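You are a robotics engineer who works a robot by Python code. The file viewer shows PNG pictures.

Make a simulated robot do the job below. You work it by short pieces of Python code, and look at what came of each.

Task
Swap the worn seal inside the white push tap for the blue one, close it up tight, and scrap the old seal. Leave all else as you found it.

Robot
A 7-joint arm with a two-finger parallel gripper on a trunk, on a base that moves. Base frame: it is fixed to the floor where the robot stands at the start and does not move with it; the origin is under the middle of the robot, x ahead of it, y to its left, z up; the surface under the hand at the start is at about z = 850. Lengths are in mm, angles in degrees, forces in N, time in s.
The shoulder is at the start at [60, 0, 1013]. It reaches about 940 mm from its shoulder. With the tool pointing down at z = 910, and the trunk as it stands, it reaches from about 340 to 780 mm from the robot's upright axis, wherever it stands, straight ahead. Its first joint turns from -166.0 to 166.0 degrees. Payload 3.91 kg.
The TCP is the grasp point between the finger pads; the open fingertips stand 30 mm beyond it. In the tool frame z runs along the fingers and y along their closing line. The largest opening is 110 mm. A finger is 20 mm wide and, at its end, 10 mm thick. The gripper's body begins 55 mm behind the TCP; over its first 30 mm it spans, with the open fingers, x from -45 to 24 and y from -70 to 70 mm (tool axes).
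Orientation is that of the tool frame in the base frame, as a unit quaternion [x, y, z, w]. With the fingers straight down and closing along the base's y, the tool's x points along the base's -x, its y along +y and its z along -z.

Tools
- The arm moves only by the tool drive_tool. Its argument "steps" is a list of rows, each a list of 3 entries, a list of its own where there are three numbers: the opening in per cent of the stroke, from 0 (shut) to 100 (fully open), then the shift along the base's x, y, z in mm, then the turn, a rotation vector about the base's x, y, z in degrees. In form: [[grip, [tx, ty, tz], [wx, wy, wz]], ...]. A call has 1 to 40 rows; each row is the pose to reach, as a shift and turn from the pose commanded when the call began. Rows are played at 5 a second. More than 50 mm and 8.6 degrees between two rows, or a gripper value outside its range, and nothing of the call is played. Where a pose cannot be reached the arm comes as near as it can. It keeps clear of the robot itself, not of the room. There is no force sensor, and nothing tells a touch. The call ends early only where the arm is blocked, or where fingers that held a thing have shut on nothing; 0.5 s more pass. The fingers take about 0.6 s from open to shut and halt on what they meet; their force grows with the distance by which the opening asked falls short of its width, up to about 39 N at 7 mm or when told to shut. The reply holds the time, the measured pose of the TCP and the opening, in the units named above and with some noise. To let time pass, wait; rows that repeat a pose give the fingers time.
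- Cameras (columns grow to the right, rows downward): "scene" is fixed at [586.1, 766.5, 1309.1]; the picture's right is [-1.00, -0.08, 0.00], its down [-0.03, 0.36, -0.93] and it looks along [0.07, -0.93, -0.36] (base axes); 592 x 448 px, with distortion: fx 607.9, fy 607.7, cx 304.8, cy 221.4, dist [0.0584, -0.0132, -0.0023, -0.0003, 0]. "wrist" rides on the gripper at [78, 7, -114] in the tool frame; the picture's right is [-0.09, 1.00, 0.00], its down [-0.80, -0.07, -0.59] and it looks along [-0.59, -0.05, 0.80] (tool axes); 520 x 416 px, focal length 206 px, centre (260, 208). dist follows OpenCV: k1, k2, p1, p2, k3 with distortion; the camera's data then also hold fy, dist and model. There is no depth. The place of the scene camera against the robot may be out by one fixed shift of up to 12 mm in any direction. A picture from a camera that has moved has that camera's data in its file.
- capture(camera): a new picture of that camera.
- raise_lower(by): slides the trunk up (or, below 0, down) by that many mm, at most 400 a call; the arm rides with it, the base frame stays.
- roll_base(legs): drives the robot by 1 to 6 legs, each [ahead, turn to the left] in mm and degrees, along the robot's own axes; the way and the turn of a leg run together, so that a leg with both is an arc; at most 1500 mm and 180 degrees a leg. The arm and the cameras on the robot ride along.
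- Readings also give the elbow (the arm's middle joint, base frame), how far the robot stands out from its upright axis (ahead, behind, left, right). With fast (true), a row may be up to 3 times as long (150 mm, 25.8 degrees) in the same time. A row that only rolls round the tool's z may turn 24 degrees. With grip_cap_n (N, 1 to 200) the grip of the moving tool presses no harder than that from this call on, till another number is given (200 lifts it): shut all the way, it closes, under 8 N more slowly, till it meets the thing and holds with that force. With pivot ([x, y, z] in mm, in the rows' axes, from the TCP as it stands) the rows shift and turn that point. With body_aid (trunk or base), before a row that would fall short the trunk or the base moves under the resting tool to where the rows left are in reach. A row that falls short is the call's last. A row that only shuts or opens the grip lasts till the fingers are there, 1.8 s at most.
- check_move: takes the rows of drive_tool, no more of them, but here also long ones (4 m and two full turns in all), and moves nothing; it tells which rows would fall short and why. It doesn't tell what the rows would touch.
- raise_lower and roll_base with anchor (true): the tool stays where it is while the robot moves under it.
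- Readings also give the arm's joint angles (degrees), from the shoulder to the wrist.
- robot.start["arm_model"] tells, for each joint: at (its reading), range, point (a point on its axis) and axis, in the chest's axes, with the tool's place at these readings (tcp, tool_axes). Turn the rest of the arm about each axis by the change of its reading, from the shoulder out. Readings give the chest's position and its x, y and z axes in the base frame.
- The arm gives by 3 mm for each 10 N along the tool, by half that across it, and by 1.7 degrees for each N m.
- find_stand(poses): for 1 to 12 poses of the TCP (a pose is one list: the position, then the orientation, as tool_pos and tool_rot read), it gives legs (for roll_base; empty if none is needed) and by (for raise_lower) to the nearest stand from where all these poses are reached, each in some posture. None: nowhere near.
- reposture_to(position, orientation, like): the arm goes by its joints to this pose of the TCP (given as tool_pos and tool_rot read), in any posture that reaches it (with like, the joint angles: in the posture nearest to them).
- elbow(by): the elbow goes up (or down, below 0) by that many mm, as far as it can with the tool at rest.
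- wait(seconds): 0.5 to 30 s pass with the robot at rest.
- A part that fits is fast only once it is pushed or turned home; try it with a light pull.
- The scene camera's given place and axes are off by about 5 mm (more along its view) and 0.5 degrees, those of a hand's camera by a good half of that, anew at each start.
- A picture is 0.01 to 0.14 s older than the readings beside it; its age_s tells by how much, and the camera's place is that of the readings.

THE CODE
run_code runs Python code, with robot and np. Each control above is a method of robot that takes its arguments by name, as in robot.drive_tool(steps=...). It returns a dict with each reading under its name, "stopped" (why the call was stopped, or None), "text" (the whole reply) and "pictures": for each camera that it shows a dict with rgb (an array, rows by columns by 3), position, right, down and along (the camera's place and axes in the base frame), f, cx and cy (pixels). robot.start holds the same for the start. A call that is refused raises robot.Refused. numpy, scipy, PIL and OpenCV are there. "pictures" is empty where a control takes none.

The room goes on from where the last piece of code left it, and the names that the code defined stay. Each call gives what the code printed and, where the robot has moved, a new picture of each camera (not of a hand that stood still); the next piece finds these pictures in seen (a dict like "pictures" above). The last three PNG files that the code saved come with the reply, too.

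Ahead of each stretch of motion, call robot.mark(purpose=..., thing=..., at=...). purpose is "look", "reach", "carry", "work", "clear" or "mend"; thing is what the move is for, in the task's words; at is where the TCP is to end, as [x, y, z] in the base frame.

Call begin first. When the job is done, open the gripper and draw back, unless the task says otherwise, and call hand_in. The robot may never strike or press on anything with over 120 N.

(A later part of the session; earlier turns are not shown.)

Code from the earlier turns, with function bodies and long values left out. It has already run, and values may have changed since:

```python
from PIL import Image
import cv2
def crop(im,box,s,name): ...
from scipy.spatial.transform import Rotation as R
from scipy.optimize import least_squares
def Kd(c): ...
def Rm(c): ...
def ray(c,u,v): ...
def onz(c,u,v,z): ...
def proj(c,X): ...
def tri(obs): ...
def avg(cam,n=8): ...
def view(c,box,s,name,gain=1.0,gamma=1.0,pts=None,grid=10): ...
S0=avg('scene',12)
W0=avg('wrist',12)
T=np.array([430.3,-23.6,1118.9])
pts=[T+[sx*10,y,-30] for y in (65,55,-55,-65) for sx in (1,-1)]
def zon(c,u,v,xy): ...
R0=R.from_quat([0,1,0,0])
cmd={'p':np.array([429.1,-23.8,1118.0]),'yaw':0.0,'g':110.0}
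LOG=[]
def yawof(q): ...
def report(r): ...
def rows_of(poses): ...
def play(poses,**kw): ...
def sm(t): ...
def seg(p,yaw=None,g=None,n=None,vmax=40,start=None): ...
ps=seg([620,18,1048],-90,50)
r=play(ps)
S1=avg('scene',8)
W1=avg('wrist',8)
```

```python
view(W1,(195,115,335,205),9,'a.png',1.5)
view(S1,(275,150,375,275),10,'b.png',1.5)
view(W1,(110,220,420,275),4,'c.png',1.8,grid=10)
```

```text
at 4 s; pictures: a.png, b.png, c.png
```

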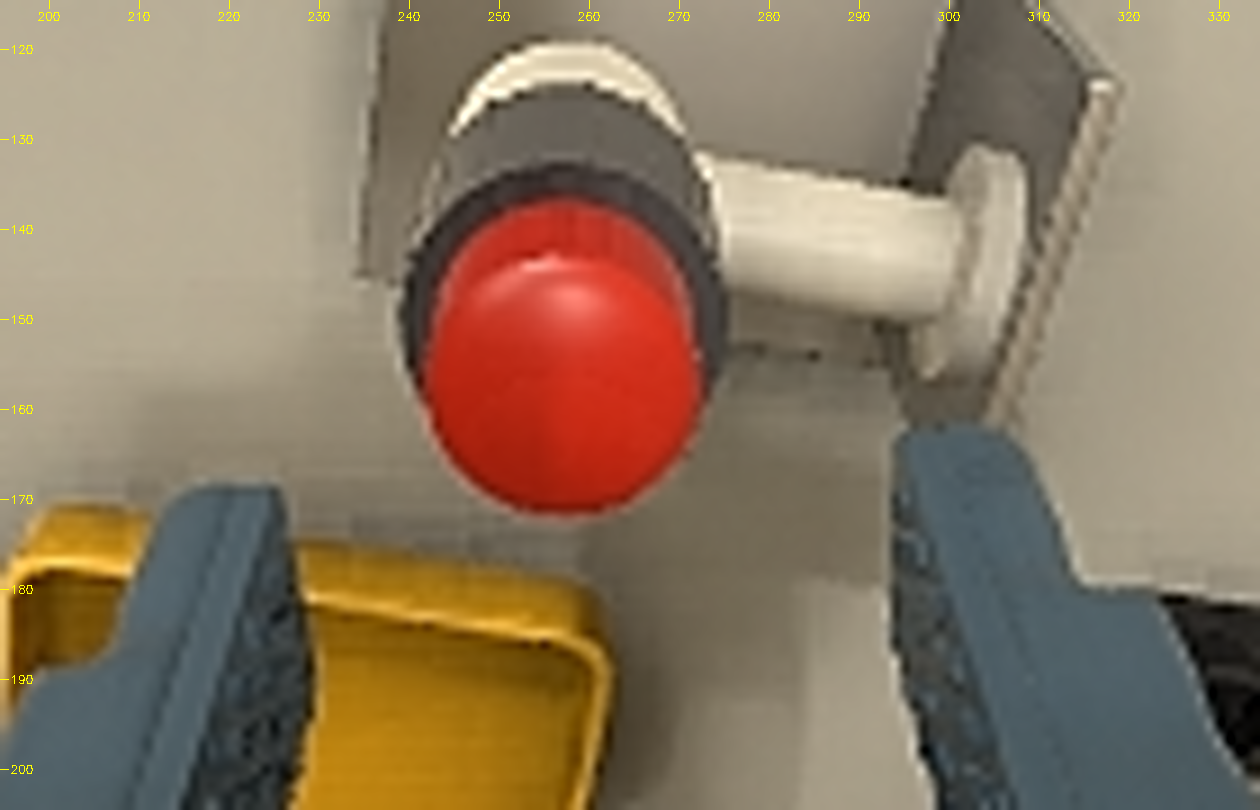

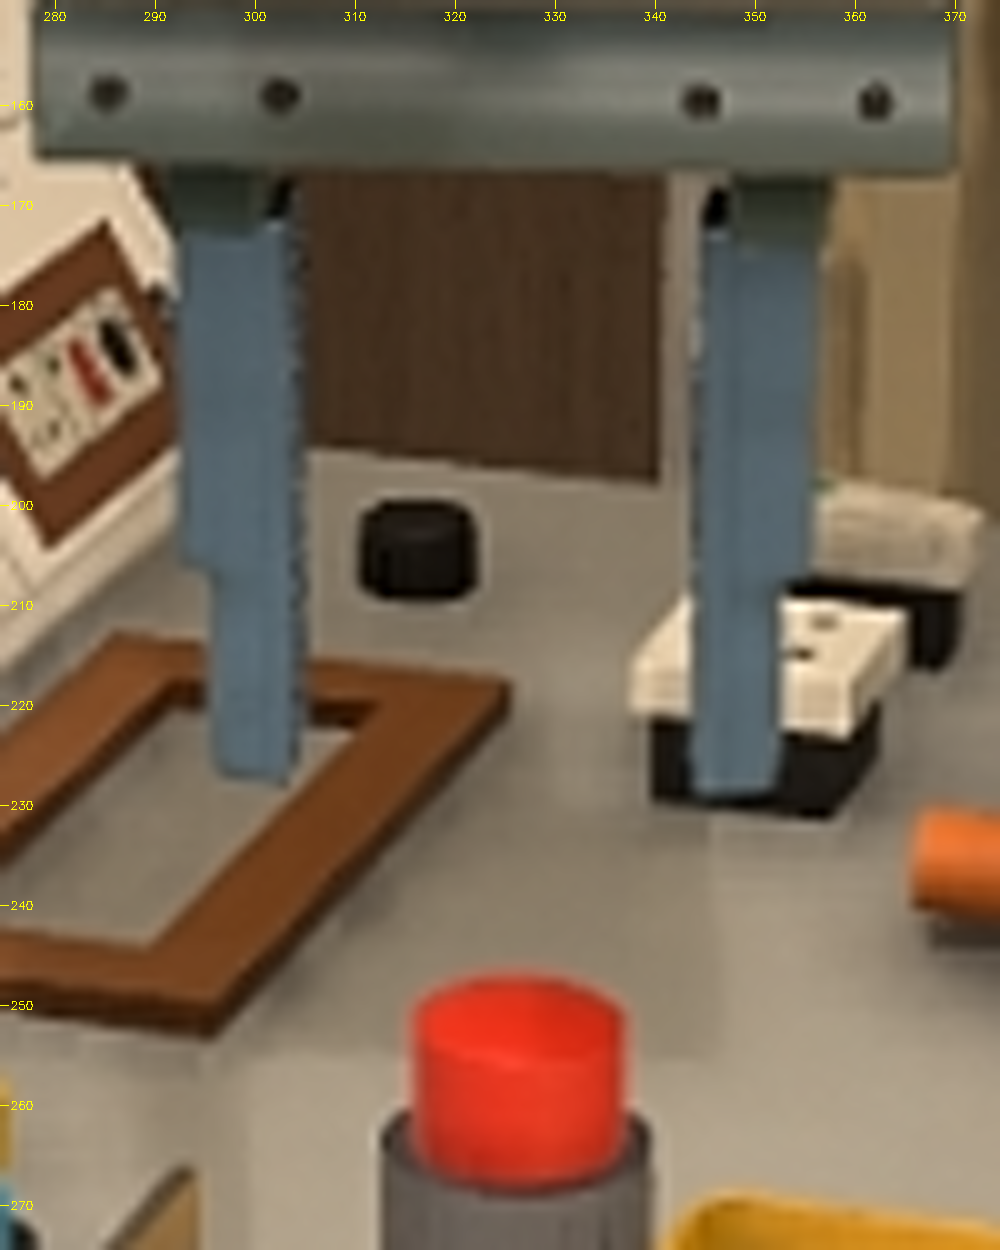

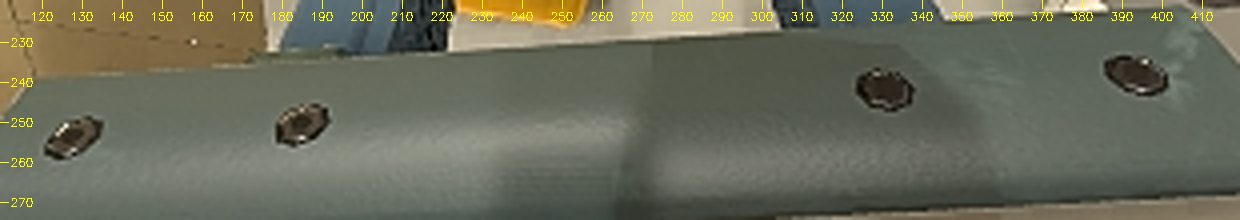

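```python
Rt0=R0.as_matrix()
MNT=Rm(W0)@Rt0   # rows: cam axes in tool frame
U,_,Vt=np.linalg.svd(MNT);MNT=U@Vt
MP=np.array([78.3,7.0,-113.7])
def toolpose(W):
    Rt=Rm(W).T@MNT; U,_,Vt=np.linalg.svd(Rt);Rt=U@Vt
    return np.array(W['position'])-Rt@MP,Rt
def fixS(c,x=None):
    x=CAL if x is None else x
    c=dict(c); M=Rm(c);U,_,Vt=np.linalg.svd(M);M=U@Vt; M=R.from_rotvec(np.radians(x[3:6])).as_matrix()@M
    c['position']=np.array(c['position'])+x[:3]; c['right'],c['down'],c['along']=M; return c
def fixW(c,x=None):
    x=CAL if x is None else x
    p,Rt=toolpose(c); c=dict(c); M=R.from_rotvec(np.radians(x[9:12])).as_matrix()@MNT@Rt.T
    c['position']=p+Rt@(MP+x[6:9]); c['right'],c['down'],c['along']=M; c['tcp']=p;c['Rt']=Rt; return c
V={'S':S0,'W0':W0,'W1':W1}
OBS={
'screwR':{'S':(336.3,318.7),'W0':(262.5,196.7)},
'screwL':{'S':(313.5,356.9),'W0':(308.3,203.8),'W1':(264.7,79.4)},
'cornerR':{'S':(353.8,326.3),'W0':(270.6,185.9),'W1':(234.3,145.2)},
'cornerL':{'S':(339,356.2),'W0':(306.7,191.3),'W1':(240.5,85.6)},
'cornerB':{'S':(270.6,342.6),'W1':(311,100.2)},
'd1':{'S':(348.6,367.0),'W1':(215.2,15.2)},
'd2':{'S':(343.6,362.8),'W1':(222.8,26.3)},
'd3':{'S':(344,357.5),'W1':(224.6,39.7),'W0':(332.4,194.3)},
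'd4':{'S':(349.1,354),'W1':(220.4,50.7),'W0':(328.4,191.9)},
'd5':{'W1':(211.9,55.6),'W0':(327.1,187.6)},
'green':{'S':(206,336.3),'W1':(385.6,78.5)},
'purple':{'S':(207.3,314.6),'W1':(377.6,144.2)},
'brass':{'S':(217.6,277.3),'W1':(369,203.5)},
'rackc':{'S':(243.3,295.8),'W1':(342.3,183.3)},
'btn':{'S':(326.4,251.6),'W1':(257.2,157.2)},
'platetop':{'S':(277.5,284.3),'W1':(317.5,123.5)},
}
# tool-fixed observations: (camera, wrist view giving pose, fn(params)->tool point, uv, sigma)
TOBS=[]
def scr(i): return lambda q:np.array([q[0],[q[2],q[3],-q[3],-q[2]][i],q[1]])
for i,(a,b) in enumerate(zip([(285.3,158.8),(302.5,159),(344.6,159.6),(362,159.8)],[(393.6,238.3),(330.8,241.7),(185,250.6),(127.8,253.7)])):
    TOBS+= [('S','W1',scr(i),a,.3),('W1','W1',scr(i),b,.5)]
def tip(sx,y): return lambda q:np.array([sx*q[5],y,q[4]])
TOBS+=[('W1','W1',tip(1,25),(294.3,162),.7),('W1','W1',tip(1,-25),(225.8,168),.7),('W1','W1',tip(-1,-25),(230,191.5),1.2),('W1','W1',tip(-1,25),(293.3,187),1.2),
('W0','W0',tip(1,55),(334.8,159.3),.7),('W0','W0',tip(1,-55),(187,171.3),.7),('W0','W0',tip(-1,-55),(193.7,193),1.),('W0','W0',tip(-1,55),(332.3,182.5),1.),
('S','W1',tip(1,25),(303.8,227.7),.6),('S','W1',tip(1,-25),(343.8,228.8),.6),
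('S','W0',tip(-1,-55),(459.8,155.2),.6),('S','W0',tip(1,-55),(475.8,155.3),.6),('S','W0',tip(1,65),(494.2,181.6),.6),('S','W0',tip(-1,65),(477,181.4),.6)]
def BA(verbose=True):
    global CAL,PT,Q
    names=list(OBS)
    X0=[tri([(V[k],*uv) for k,uv in OBS[n].items()])[0] for n in names]
    q0=np.array([24,-65,46,25,30,10.])
    x0=np.r_[np.zeros(12),q0,np.ravel(X0)]
    def res(x,pr=False):
        C={k:(fixS(c,x) if k=='S' else fixW(c,x)) for k,c in V.items()}
        q=x[12:18];X=x[18:].reshape(-1,3);o=[]
        for n,p in zip(names,X):
            es=[proj(C[k],p)[0]-uv for k,uv in OBS[n].items()]
            o+=[e/.4 for e in es]
            if pr: print(n,p,*es)
        for k,w,fn,uv,s in TOBS:
            e=proj(C[k],C[w]['tcp']+C[w]['Rt']@fn(q))[0]-uv;o.append(e/s)
            if pr: print(k,w,fn(q),e)
        o.append(x[:12]/np.array([8,8,8,.5,.5,.5,3,3,3,.4,.4,.4]))
        o.append((q-q0)/np.array([1.5,10,10,10,.7,.4]))
        return np.concatenate(o)
    s=least_squares(res,x0,loss='soft_l1',f_scale=2)
    CAL=s.x[:12];Q=s.x[12:18];PT=dict(zip(names,s.x[18:].reshape(-1,3)))
    if verbose: res(s.x,True)
    sd=np.sqrt(np.diag(np.linalg.inv(s.jac.T@s.jac)))
    print('CAL',CAL,'\nsd',sd[:12],'Q',Q,'cost',s.cost)
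    return dict(zip(names,sd[18:].reshape(-1,3)))
sd=BA();print(sd['btn'],toolpose(W1)[0],toolpose(W0)[0])
```

```text
screwR [603.75 -32.59 851.32] [0.05 0.04] [-0.02  0.1 ]
screwL [630.38  68.35 851.81] [ 0.05 -0.11] [-0.19 -0.18] [ 0.11 -0.14]
cornerR [578.13 -13.16 851.16] [0.11 0.12] [0.11 0.17] [0.03 0.13]
cornerL [597.89  63.86 851.2 ] [-0.47  0.1 ] [0.12 0.08] [-0.5   0.17]
cornerB [690.56  39.29 852.18] [0.18 0.04] [0.17 0.01]
d1 [584.54 129.14 880.03] [-0.01  0.  ] [-0.01  0.  ]
d2 [590.53 120.32 879.66] [ 0.09 -0.01] [ 0.08 -0.02]
d3 [590.39 109.61 880.04] [-0.01 -0.01] [0.04 0.04] [ 0.13 -0.08]
d4 [584.17 100.93 879.68] [ 0.07 -0.03] [0.1  0.01] [ 0.08 -0.08]
d5 [573.98  97.47 879.53] [0.05 0.07] [ 0.18 -0.06]
green [774.03  58.41 870.18] [0.13 0.07] [0.11 0.03]
purple [794.2  -29.35 852.44] [-0.12 -0.07] [-0.12 -0.04]
brass [ 800.85 -133.38  862.21] [-0.1  -0.07] [-0.11 -0.04]
rackc [752.2  -94.88 850.42] [-0.1  -0.04] [-0.11 -0.02]
btn [617.2   19.28 980.73] [-0.2   0.02] [-0.13  0.02]
platetop [680.55  32.25 937.35] [0. 0.] [0. 0.]
S W1 [ 23.44  45.71 -63.6 ] [ 0.16 -0.03]
W1 W1 [ 23.44  45.71 -63.6 ] [ 0.09 -0.15]
S W1 [ 23.44  25.1  -63.6 ] [0.07 0.05]
W1 W1 [ 23.44  25.1  -63.6 ] [0.06 0.18]
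S W1 [ 23.44 -25.1  -63.6 ] [-0.05  0.11]
W1 W1 [ 23.44 -25.1  -63.6 ] [-0.05 -0.08]
S W1 [ 23.44 -45.71 -63.6 ] [-0.06  0.17]
W1 W1 [ 23.44 -45.71 -63.6 ] [-0.06  0.21]
W1 W1 [10.06 25.   29.88] [-1.01  0.4 ]
W1 W1 [ 10.06 -25.    29.88] [ 0.6 -0.4]
W1 W1 [-10.06 -25.    29.88] [ 0.86 -1.1 ]
W1 W1 [-10.06  25.    29.88] [-0.36 -1.1 ]
W0 W0 [10.06 55.   29.88] [-0.38 -0.09]
W0 W0 [ 10.06 -55.    29.88] [ 0.23 -0.65]
W0 W0 [-10.06 -55.    29.88] [0.74 0.03]
W0 W0 [-10.06  55.    29.88] [-1.25  0.64]
S W1 [10.06 25.   29.88] [ 0.27 -0.2 ]
S W1 [ 10.06 -25.    29.88] [-0.45 -0.33]
S W0 [-10.06 -55.    29.88] [ 0.83 -0.11]
S W0 [ 10.06 -55.    29.88] [-0.05 -0.03]
S W0 [10.06 65.   29.88] [-0.02 -0.28]
S W0 [-10.06  65.    29.88] [-0.36 -0.36]
CAL [ -0.48 -19.66  -7.13  -0.32   0.15  -0.2   -2.4   -1.68   1.26   0.18
  -0.28   0.13] 
sd [2.05 1.68 3.19 0.23 0.15 0.09 0.53 0.15 0.83 0.11 0.06 0.1 ] Q [ 23.44 -63.6   45.71  25.1   29.88  10.06] cost 14.498228113982371
[0.34 0.64 1.12] [ 620.34   18.41 1047.38] [ 429.1  -23.8 1117. ]
at 4 s; pictures: none, as the robot has not moved
```

```python
def circ(x,y,z,r,n=48):
    a=np.linspace(0,2*np.pi,n,endpoint=False);return np.c_[x+r*np.cos(a),y+r*np.sin(a),np.full(n,z)]
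Sc=fixS(S1);Wc=fixW(W1)
AX=np.array([617.2,19.3])
for n,a in [('btn top',(326.5,251.7)),('btn bot',(326.3,264)),('cap top',(326.2,263.7)),('cap bot',(326,284.7)),('body bot',(326.2,303.3))]:
    print(n,zon(Sc,*a,AX))
pts=np.r_[circ(*AX,980.7,14),circ(*AX,963,14),circ(*AX,962,18),circ(*AX,932,18),circ(*AX,904,16)]
view(Sc,(300,238,355,315),14,'a.png',1.5,pts=pts)
view(Wc,(225,110,290,180),14,'b.png',1.5,pts=pts)
view(fixW(W0),(265,195,315,235),14,'c.png',1.5,pts=pts)
for n,a,z in [('socket',(259.6,285),864),('seal sock',(270,274),864),('peg',(273.7,266),848)]:
    print(n,onz(Sc,*a,z))
```

```text
btn top (array([616.81,  19.28, 980.63]), np.float64(795.9701893564185))
btn bot (array([616.92,  19.29, 962.93]), np.float64(803.2789217248744))
cap top (array([617.06,  19.29, 963.36]), np.float64(803.0962162043537))
cap bot (array([617.07,  19.29, 932.51]), np.float64(816.5850961810334))
body bot (array([616.57,  19.27, 904.49]), np.float64(829.6386709378136))
socket [ 727.61 -107.08  864.  ]
seal sock [ 716.49 -147.65  864.  ]
peg [ 719.06 -212.54  848.  ]
at 4 s; pictures: a.png, b.png, c.png
```

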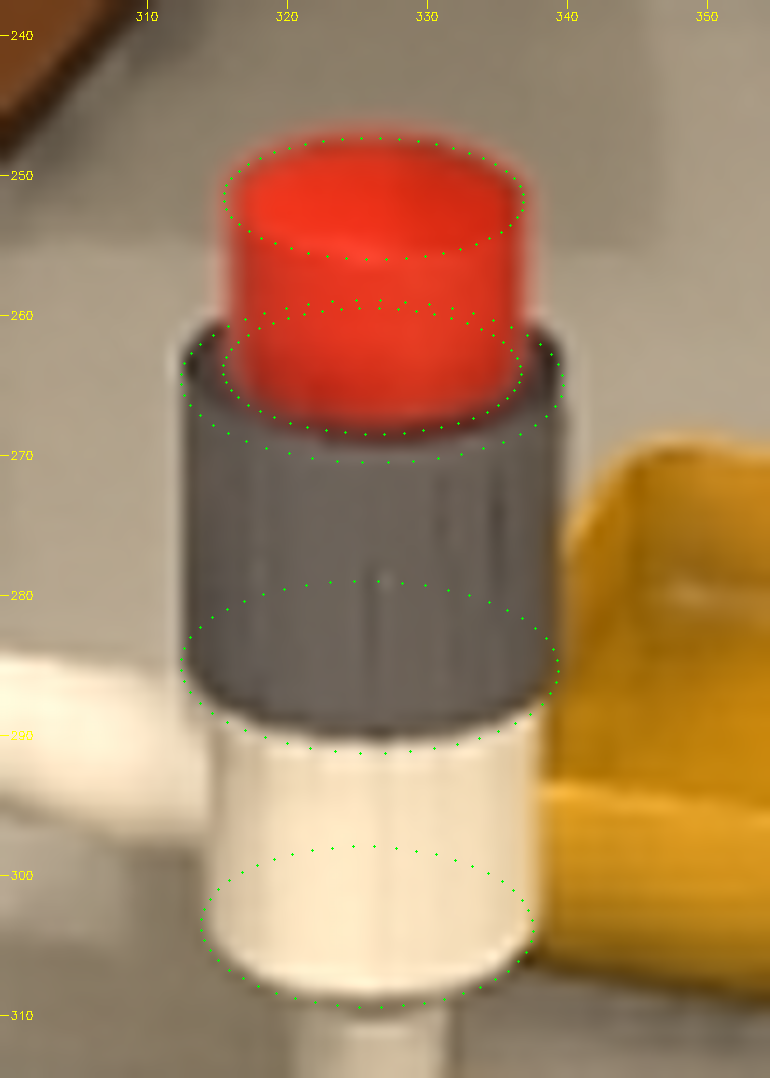

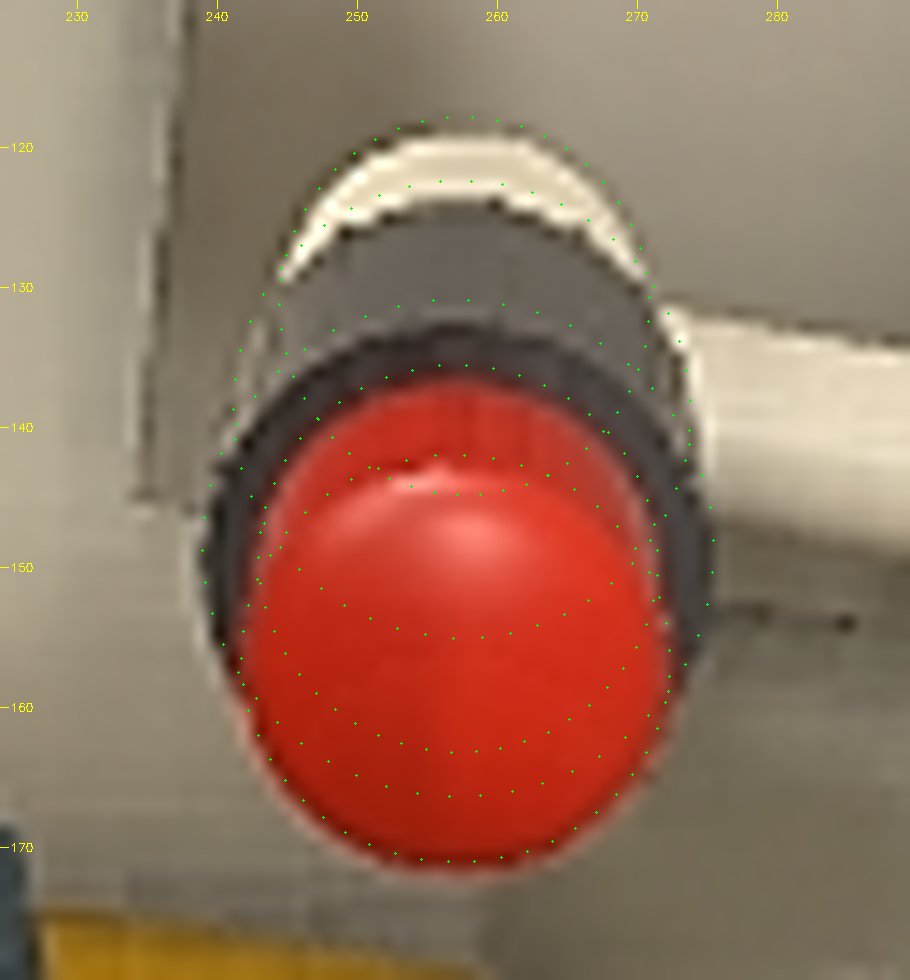

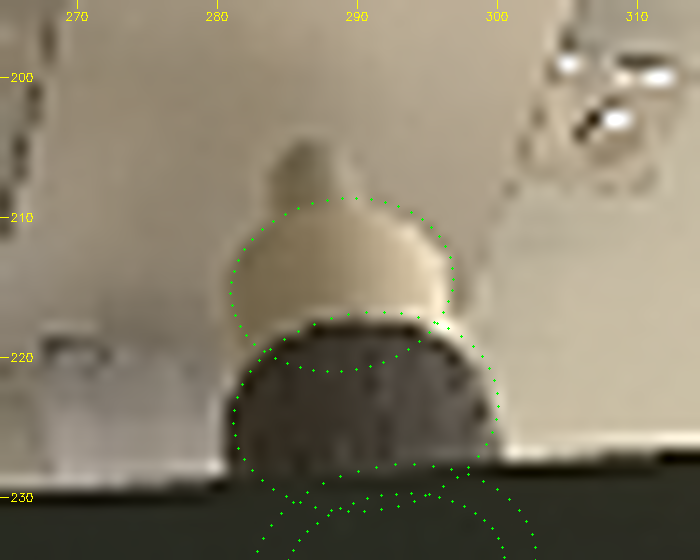

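```python
AX=np.array([617.1,18.6])
SN={}
def snap(name,n=6):
    s=avg('scene',n);w=avg('wrist',n);SN[name]=(s,w,dict(cmd))
    p,Rt=toolpose(w);print(name,'tcp from cam',p,'err',p-cmd['p'],'tool z',np.degrees(Rt[:2,2]));return fixS(s),fixW(w)
def grip(g,**kw): return play([(cmd['p'],cmd['yaw'],g)],**kw)
robot.mark(purpose='reach',thing='red push button of the tap',at=[616.8,18.3,997])
play(seg([616.8,18.3,997],g=42,n=6))
s,w=snap('btn_pre')
grip(0)
s,w=snap('btn_grip')
view(s,(290,215,365,300),10,'a.png',1.5)
robot.mark(purpose='work',thing='red push button of the tap',at=[616.8,18.3,1030])
play(seg([616.8,18.3,1030],n=8))
s,w=snap('btn_up')
view(s,(290,205,365,300),10,'b.png',1.5)
view(w,(215,120,305,215),10,'c.png',1.5)
```

```text
t 5.3 stopped None pos [616.0, 19.1, 996.4] yaw -90.0 tilt [0.16 0.  ] open 41.0 | cmd [616.8  18.3 997. ] -90.0 42.0 | J [-7.5, 30.8, -8.1, 85.2, 4.5, 64.5, 88.6]
btn_pre tcp from cam [616.17  19.51 996.04] err [-0.63  1.21 -0.96] tool z [-0.29  0.  ]
t 5.9 stopped None pos [616.5, 19.1, 996.6] yaw -89.8 tilt [0.24 0.08] open 26.5 | cmd [616.8  18.3 997. ] -90.0 0.0 | J [-7.5, 30.9, -8.1, 85.0, 4.5, 64.7, 88.6]
btn_grip tcp from cam [617.44  19.26 997.42] err [0.64 0.96 0.42] tool z [-0.41 -0.12]
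t 7.8 stopped None pos [617.0, 17.9, 1030.1] yaw -89.8 tilt [0.08 0.08] open 26.5 | cmd [ 616.8   18.3 1030. ] -90.0 0.0 | J [-7.6, 29.2, -8.4, 82.2, 4.3, 69.1, 88.7]
btn_up tcp from cam [ 615.56   19.34 1028.39] err [-1.24  1.04 -1.61] tool z [-0.2  -0.04]
at 8 s; pictures: scene, wrist, a.png, b.png, c.png
```

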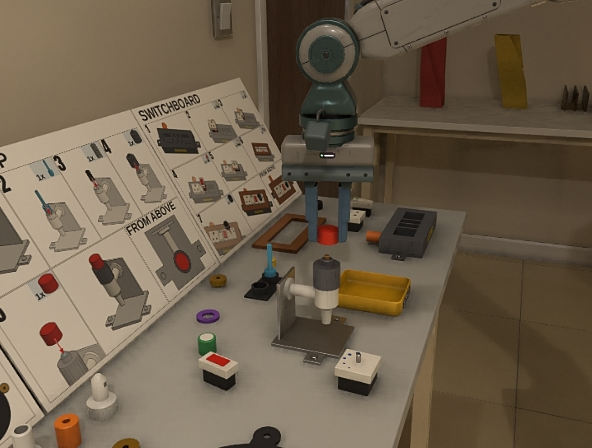

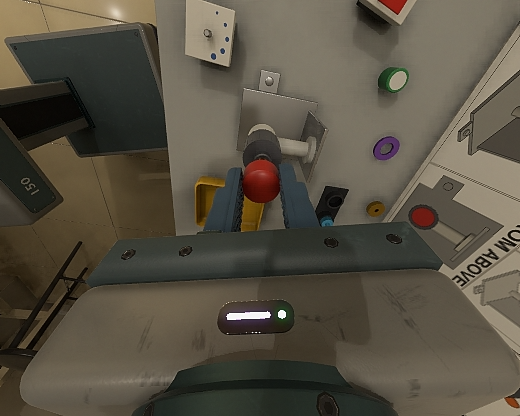

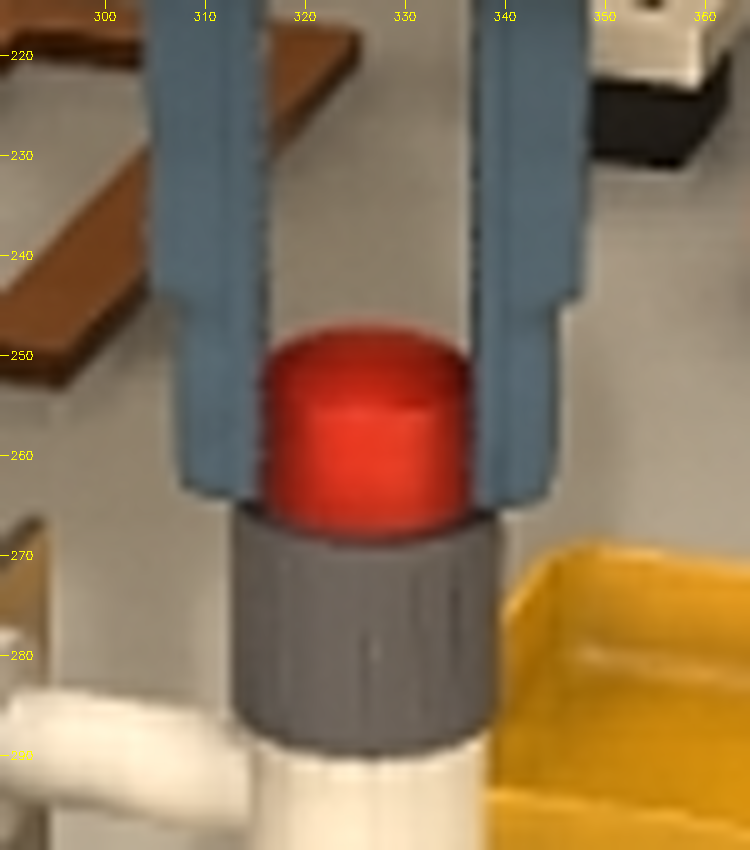

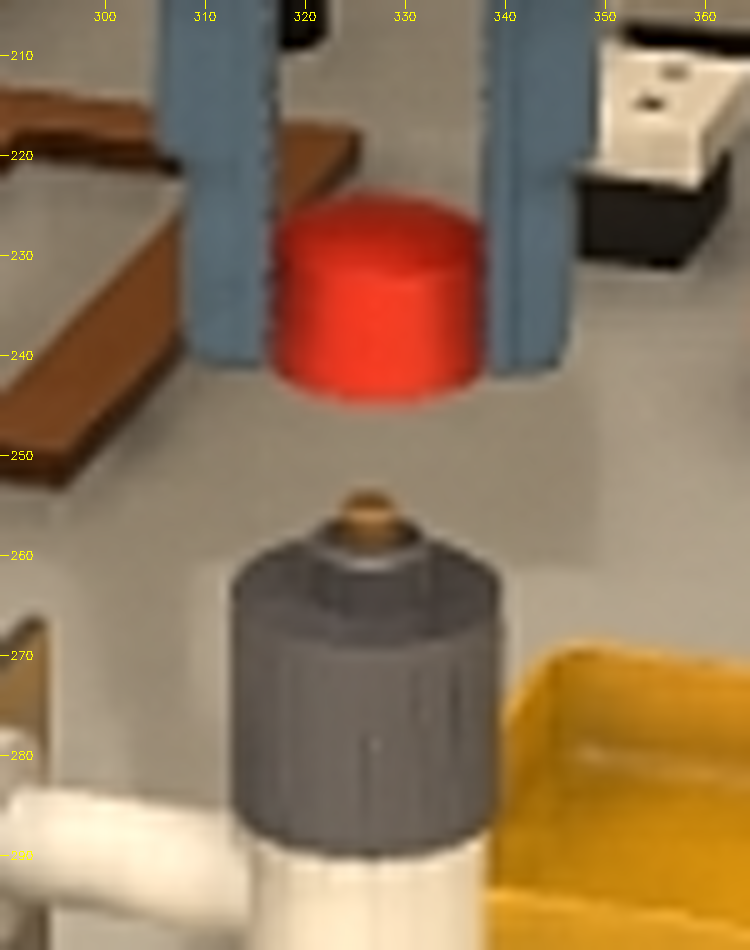

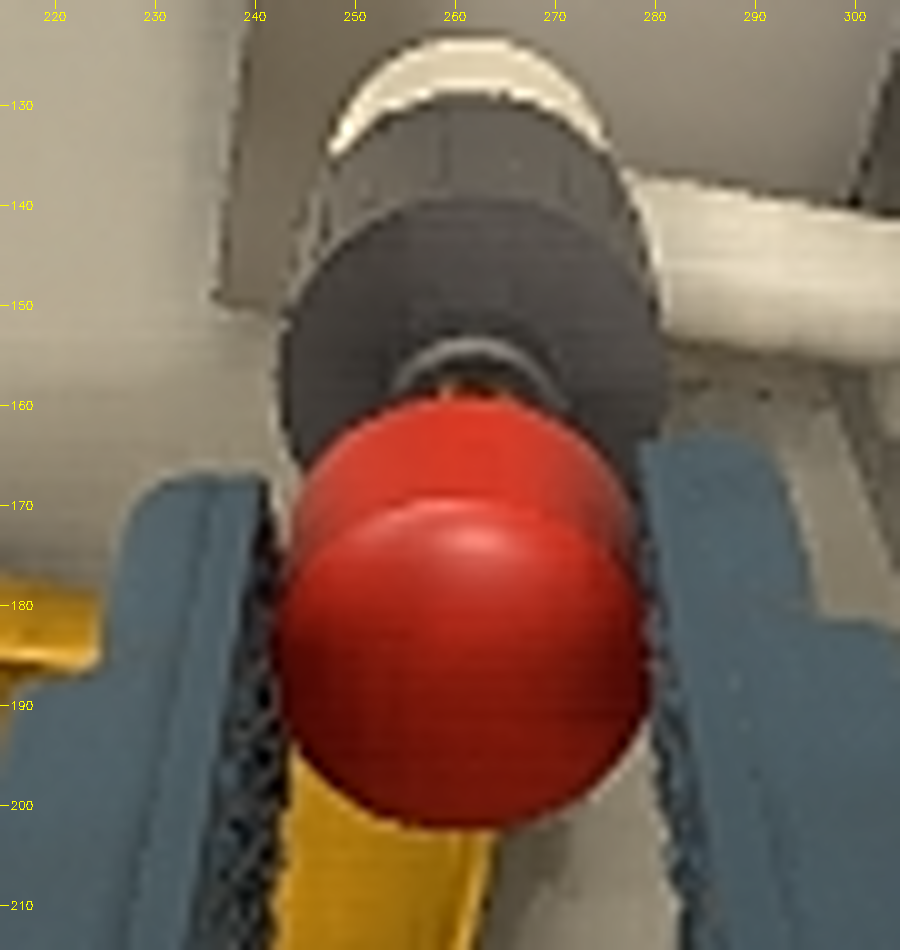

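```python
def topdown(c,z,name,xr=(440,860),yr=(-260,340),s=2):
    xs=np.arange(xr[1],xr[0],-1/s);ys=np.arange(yr[1],yr[0],-1/s)
    X,Y=np.meshgrid(xs,ys,indexing='ij');uv=proj(c,np.c_[X.ravel(),Y.ravel(),np.full(X.size,z)]).reshape(*X.shape,2).astype(np.float32)
    im=np.clip(cv2.remap(c['rgb'].astype(np.float32),uv[...,0],uv[...,1],cv2.INTER_LINEAR)*1.4,0,255).astype(np.uint8)
    for x in range(450,xr[1],50): cv2.line(im,(0,(xr[1]-x)*s),(im.shape[1],(xr[1]-x)*s),(0,120,0),1);cv2.putText(im,str(x),(0,(xr[1]-x)*s),0,.5,(255,255,0))
    for y in range(-250,yr[1],50): cv2.line(im,((yr[1]-y)*s,0),((yr[1]-y)*s,im.shape[0]),(0,120,0),1);cv2.putText(im,str(y),((yr[1]-y)*s,12),0,.5,(255,255,0))
    Image.fromarray(im).save(name)
topdown(s,848,'a.png')
view(w,(305,175,360,235),16,'b.png',2.2,.8)
topdown(fixW(W0),848,'c.png')
```

```text
at 8 s; pictures: a.png, b.png, c.png
```

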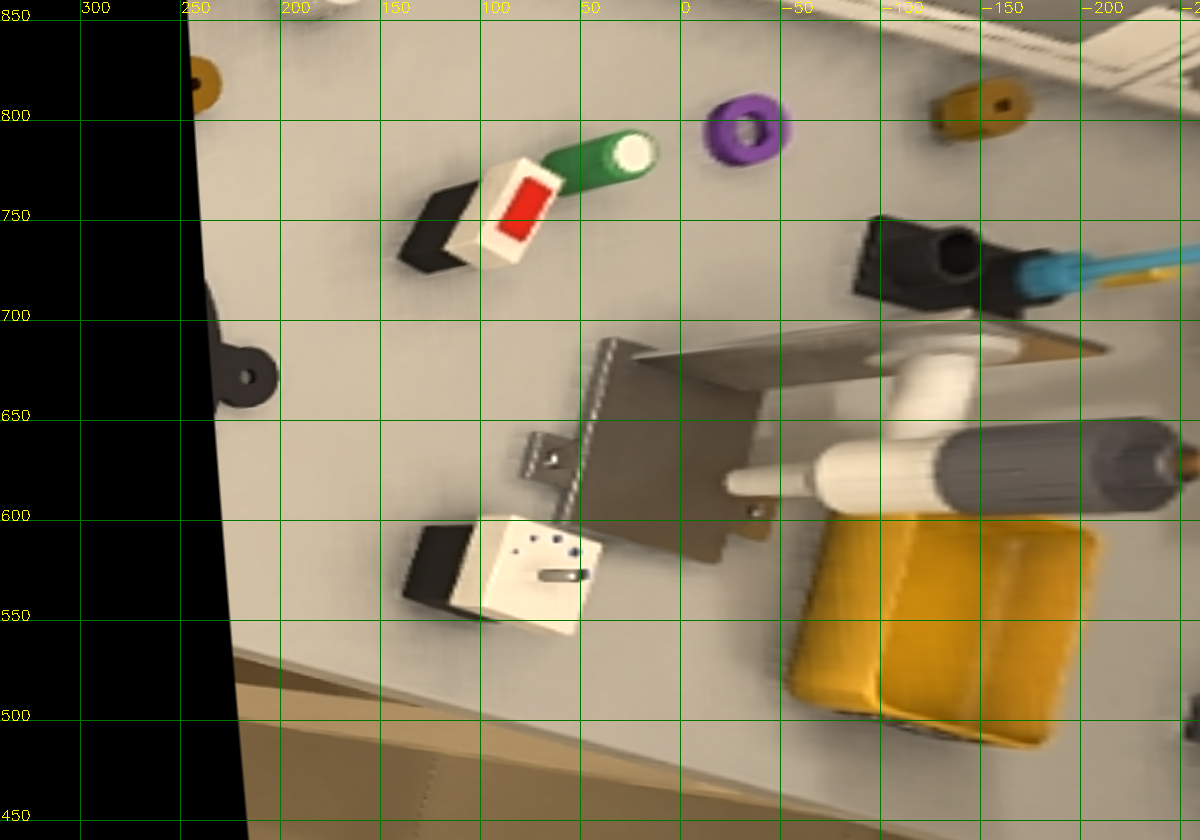

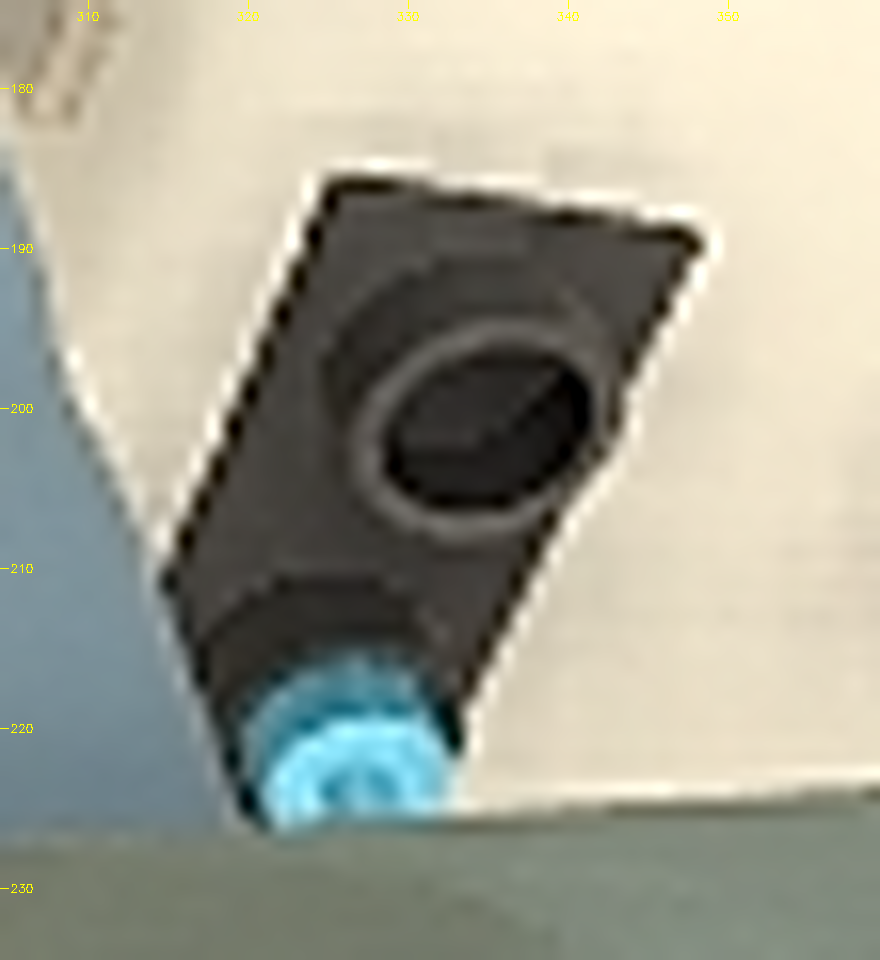

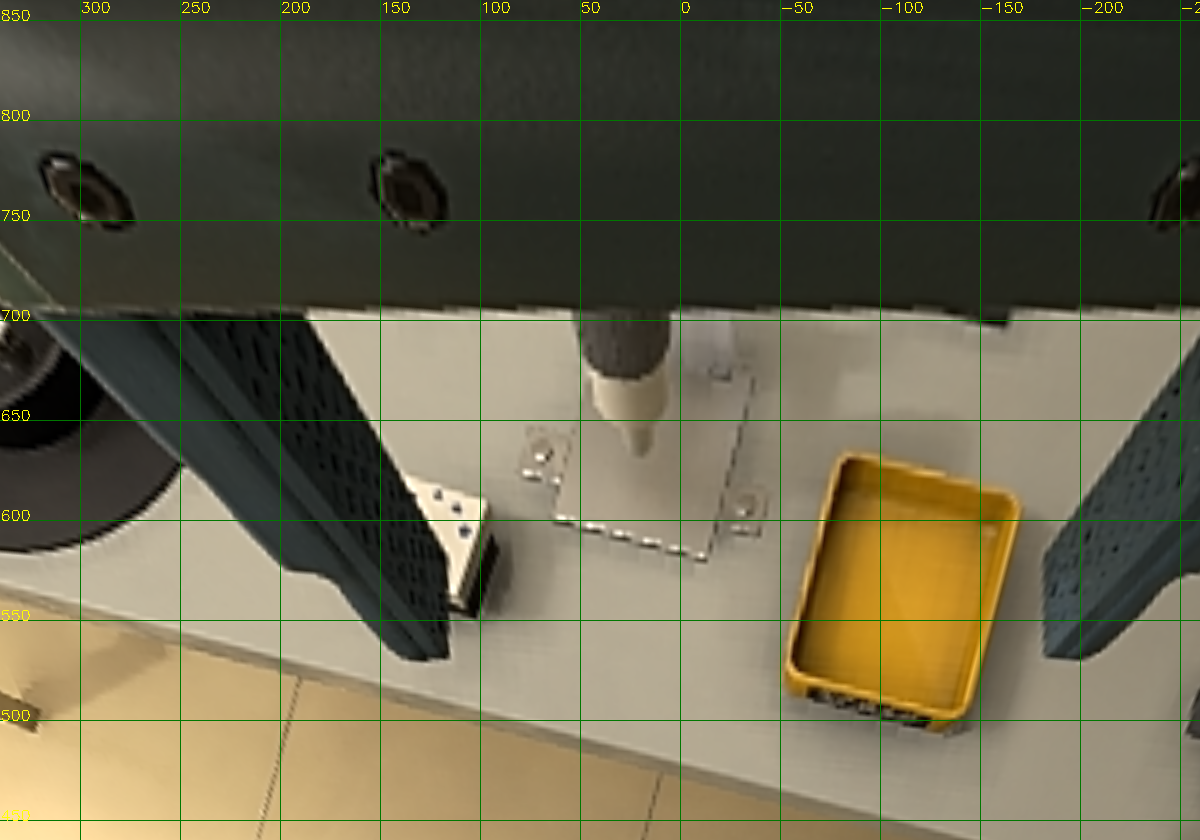

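```python
def arc(p,yaw=None,g=None,zc=None,n=None,up=(0,.4),hor=(.2,.8),dn=(.6,1),yw=None,gw=None,start=None):
    """flowing path: rise to zc, travel, sink; phases overlap"""
    p0,y0,g0=start if start else (cmd['p'],cmd['yaw'],cmd['g'])
    p=np.array(p,float);p0=np.array(p0,float);yaw=y0 if yaw is None else yaw;g=g0 if g is None else g
    zc=max(p[2],p0[2]) if zc is None else zc
    yw=yw or hor;gw=gw or hor
    f=lambda t,w:sm((t-w[0])/(w[1]-w[0]))
    def trap(t,w,a=.2):
        t=np.clip((t-w[0])/(w[1]-w[0]),0,1);v=1/(1-a)
        return v*t*t/(2*a) if t<a else (1-v*(1-t)**2/(2*a) if t>1-a else v*(t-a/2))
    N=n or 6
    while True:
        o=[]
        for i in range(1,N+1):
            t=i/N;xy=p0[:2]+(p[:2]-p0[:2])*f(t,hor)
            o.append((np.r_[xy,p0[2]+(zc-p0[2])*f(t,up)+(p[2]-zc)*f(t,dn)],y0+(yaw-y0)*trap(t,yw),g0+(g-g0)*f(t,gw)))
        a=[(p0,y0,g0)]+o
        if max(np.linalg.norm(a[i+1][0]-a[i][0]) for i in range(N))<=42 and max(abs(a[i+1][1]-a[i][1]) for i in range(N))<=8.5: return o
        N+=1
def show(ps):
    for p,y,g in ps: print(p,round(y,1),round(g,1))
BTN=np.array([665,112,881.5])
robot.mark(purpose='carry',thing='red push button of the tap',at=BTN.tolist())
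ps=arc(BTN+[0,0,6],hor=(0,.65),dn=(.3,1),n=11)
ps+=seg(BTN,n=3,start=ps[-1])
play(ps)
s,w=snap('btn_down')
pts=np.r_[circ(665,112,848,13.8),circ(665,112,865.6,13.8)]
view(s,(245,320,325,400),10,'a.png',1.5,pts=pts)
view(w,(215,120,305,215),10,'b.png',1.5,pts=pts)
```

```text
t 11.0 stopped None pos [664.6, 112.2, 883.0] yaw -90.0 tilt [-0.24  0.08] open 26.5 | cmd [665.  112.  881.5] -90.0 0.0 | J [-14.6, 46.7, -6.9, 76.6, 5.9, 56.9, 96.6]
btn_down tcp from cam [666.15 112.42 881.31] err [ 1.15  0.42 -0.19] tool z [ 0.12 -0.09]
at 11 s; pictures: scene, wrist, a.png, b.png
```

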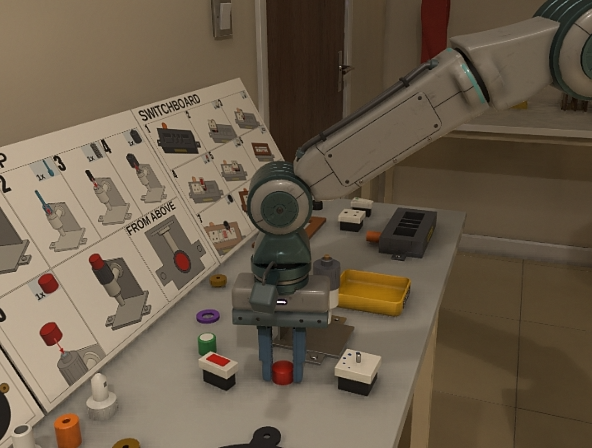

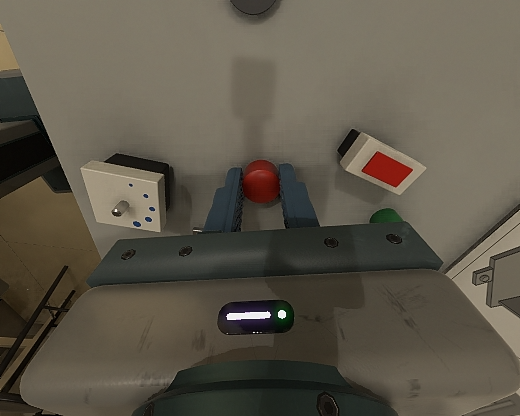

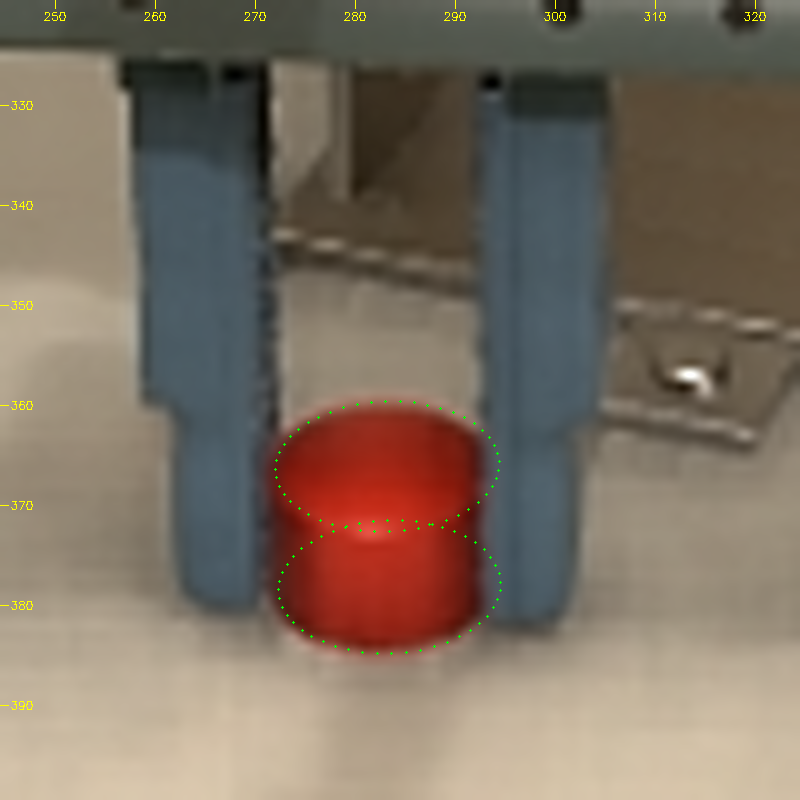

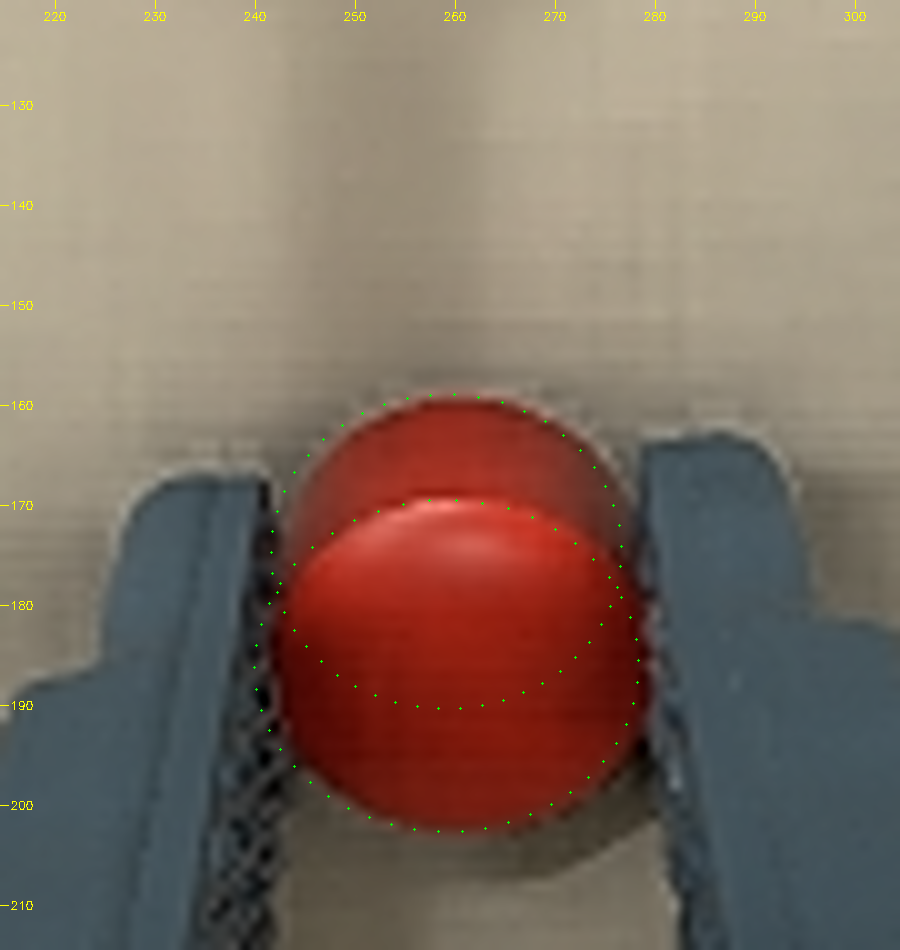

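```python
robot.mark(purpose='clear',thing='red push button of the tap',at=BTN.tolist())
grip(42)
s,w=snap('btn_rel')
view(w,(215,120,305,215),8,'a.png',1.5,pts=pts)
robot.mark(purpose='reach',thing='grey screw cap of the tap',at=[617,18.6,972])
ps=arc([617,18.6,1018],-166,52,zc=1024,up=(0,.55),hor=(.35,.95),dn=(.8,1),yw=(.15,1))
print(len(ps),robot.check_move(steps=rows_of(ps))['text'])
play(ps)
s,w=snap('cap_above')
pts=np.r_[circ(*AX,975,3.7,16),circ(*AX,971,8,24),circ(*AX,963,17.5),circ(*AX,933,17.5)]
view(s,(290,205,365,300),10,'b.png',1.5,pts=pts)
view(w,(215,110,305,205),10,'c.png',1.5,pts=pts)
```

```text
t 11.6 stopped None pos [664.4, 112.2, 882.8] yaw -90.0 tilt [-0.24  0.08] open 42.6 | cmd [665.  112.  881.5] -90.0 42.0 | J [-14.6, 46.7, -6.9, 76.7, 5.9, 56.9, 96.6]
btn_rel tcp from cam [666.03 112.33 881.1 ] err [ 1.03  0.33 -0.4 ] tool z [ 0.11 -0.08]
14 every row is in reach
t 14.9 stopped None pos [616.2, 19.1, 1017.2] yaw -165.9 tilt [-0.03  0.23] open 50.4 | cmd [ 617.    18.6 1018. ] -166.0 52.0 | J [-18.5, 31.3, -24.5, 83.6, 13.2, 67.9, 158.1]
cap_above tcp from cam [ 616.88   20.85 1017.27] err [-0.12  2.25 -0.73] tool z [ 0.06 -0.24]
at 15 s; pictures: scene, wrist, a.png, b.png, c.png
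```

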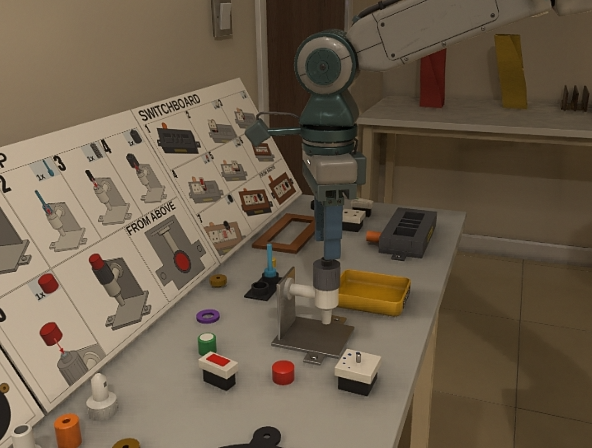

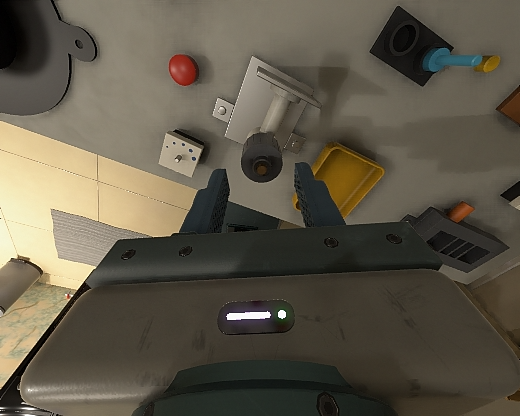

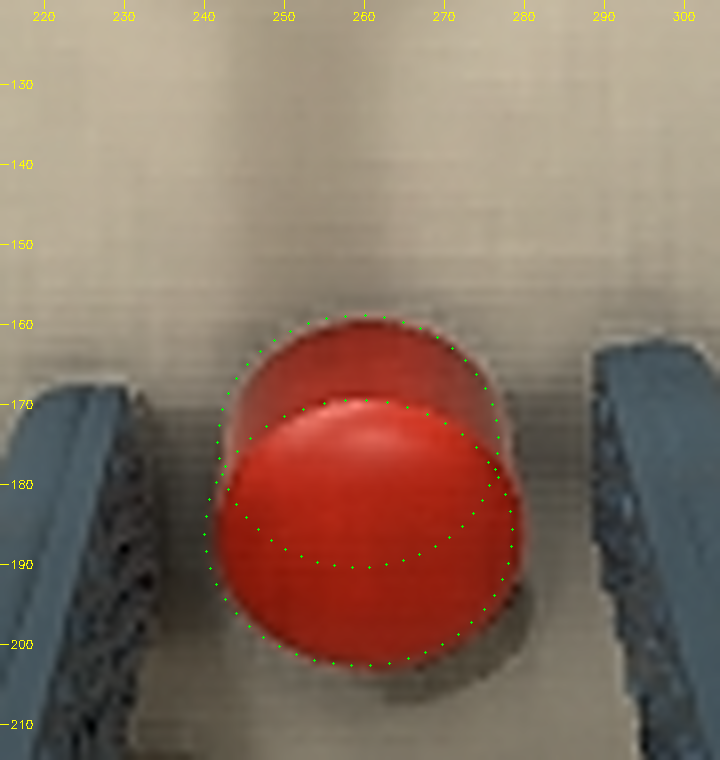

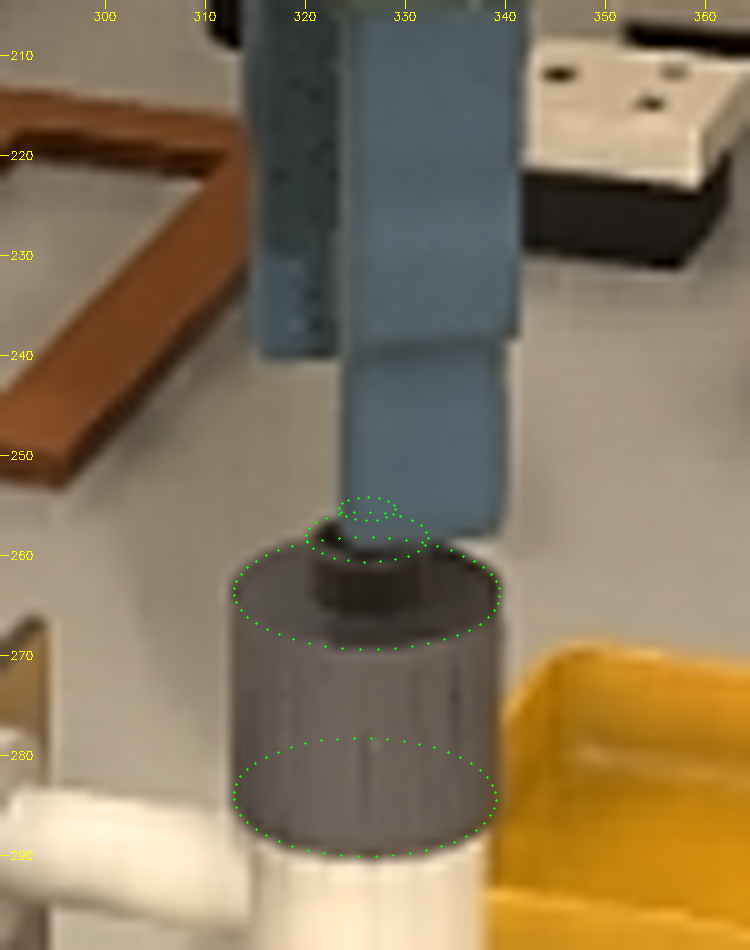

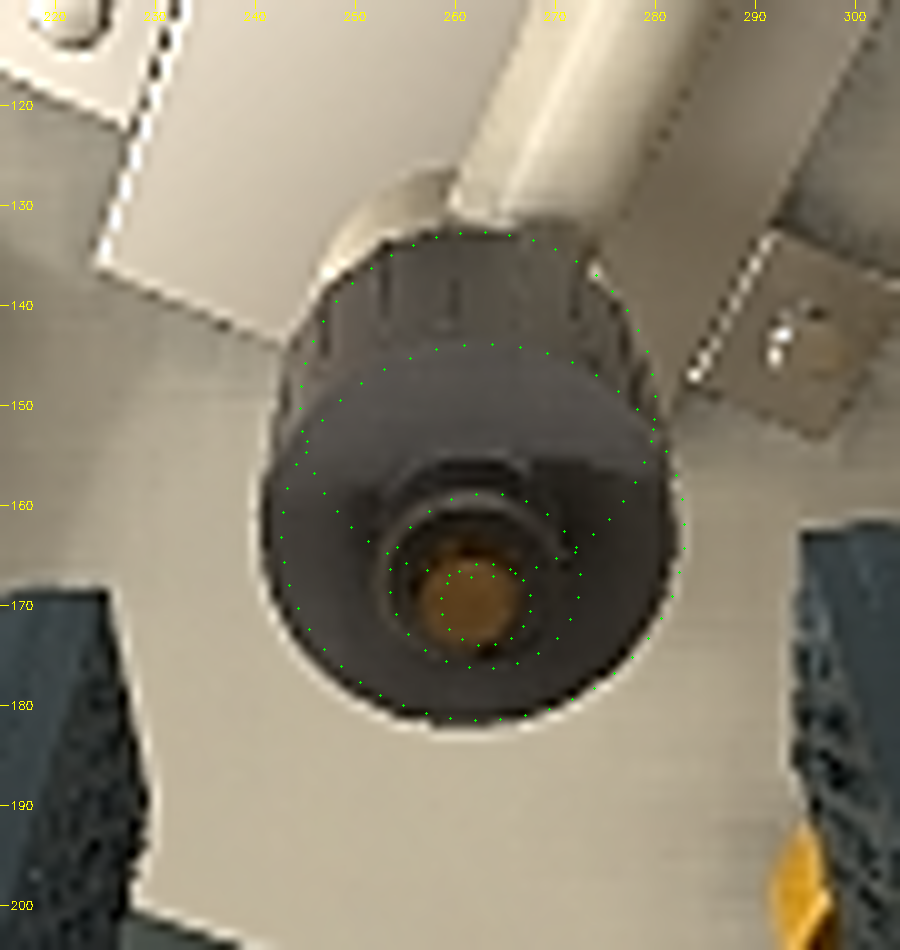

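```python
view(w,(360,0,510,95),9,'a.png',2.0,.8)
view(w,(150,45,330,185),7,'b.png',1.4,pts=np.array(list(PT.values())))
for k,p in PT.items(): print(k,proj(w,p))
```

```text
screwR [[296.57 143.65]]
screwL [[223.5  109.89]]
cornerR [[278.62 158.92]]
cornerL [[225.5  136.44]]
cornerB [[253.74  54.98]]
d1 [[168.54 146.1 ]]
d2 [[175.64 142.37]]
d3 [[184.56 143.99]]
d4 [[192.03 149.86]]
d5 [[195.07 157.87]]
green [[244.43 -84.42]]
purple [[355.11 -83.55]]
brass [[483.28 -68.48]]
rackc [[398.58   5.44]]
btn [[262.44 173.  ]]
platetop [[258.93  72.71]]
at 15 s; pictures: a.png, b.png
```

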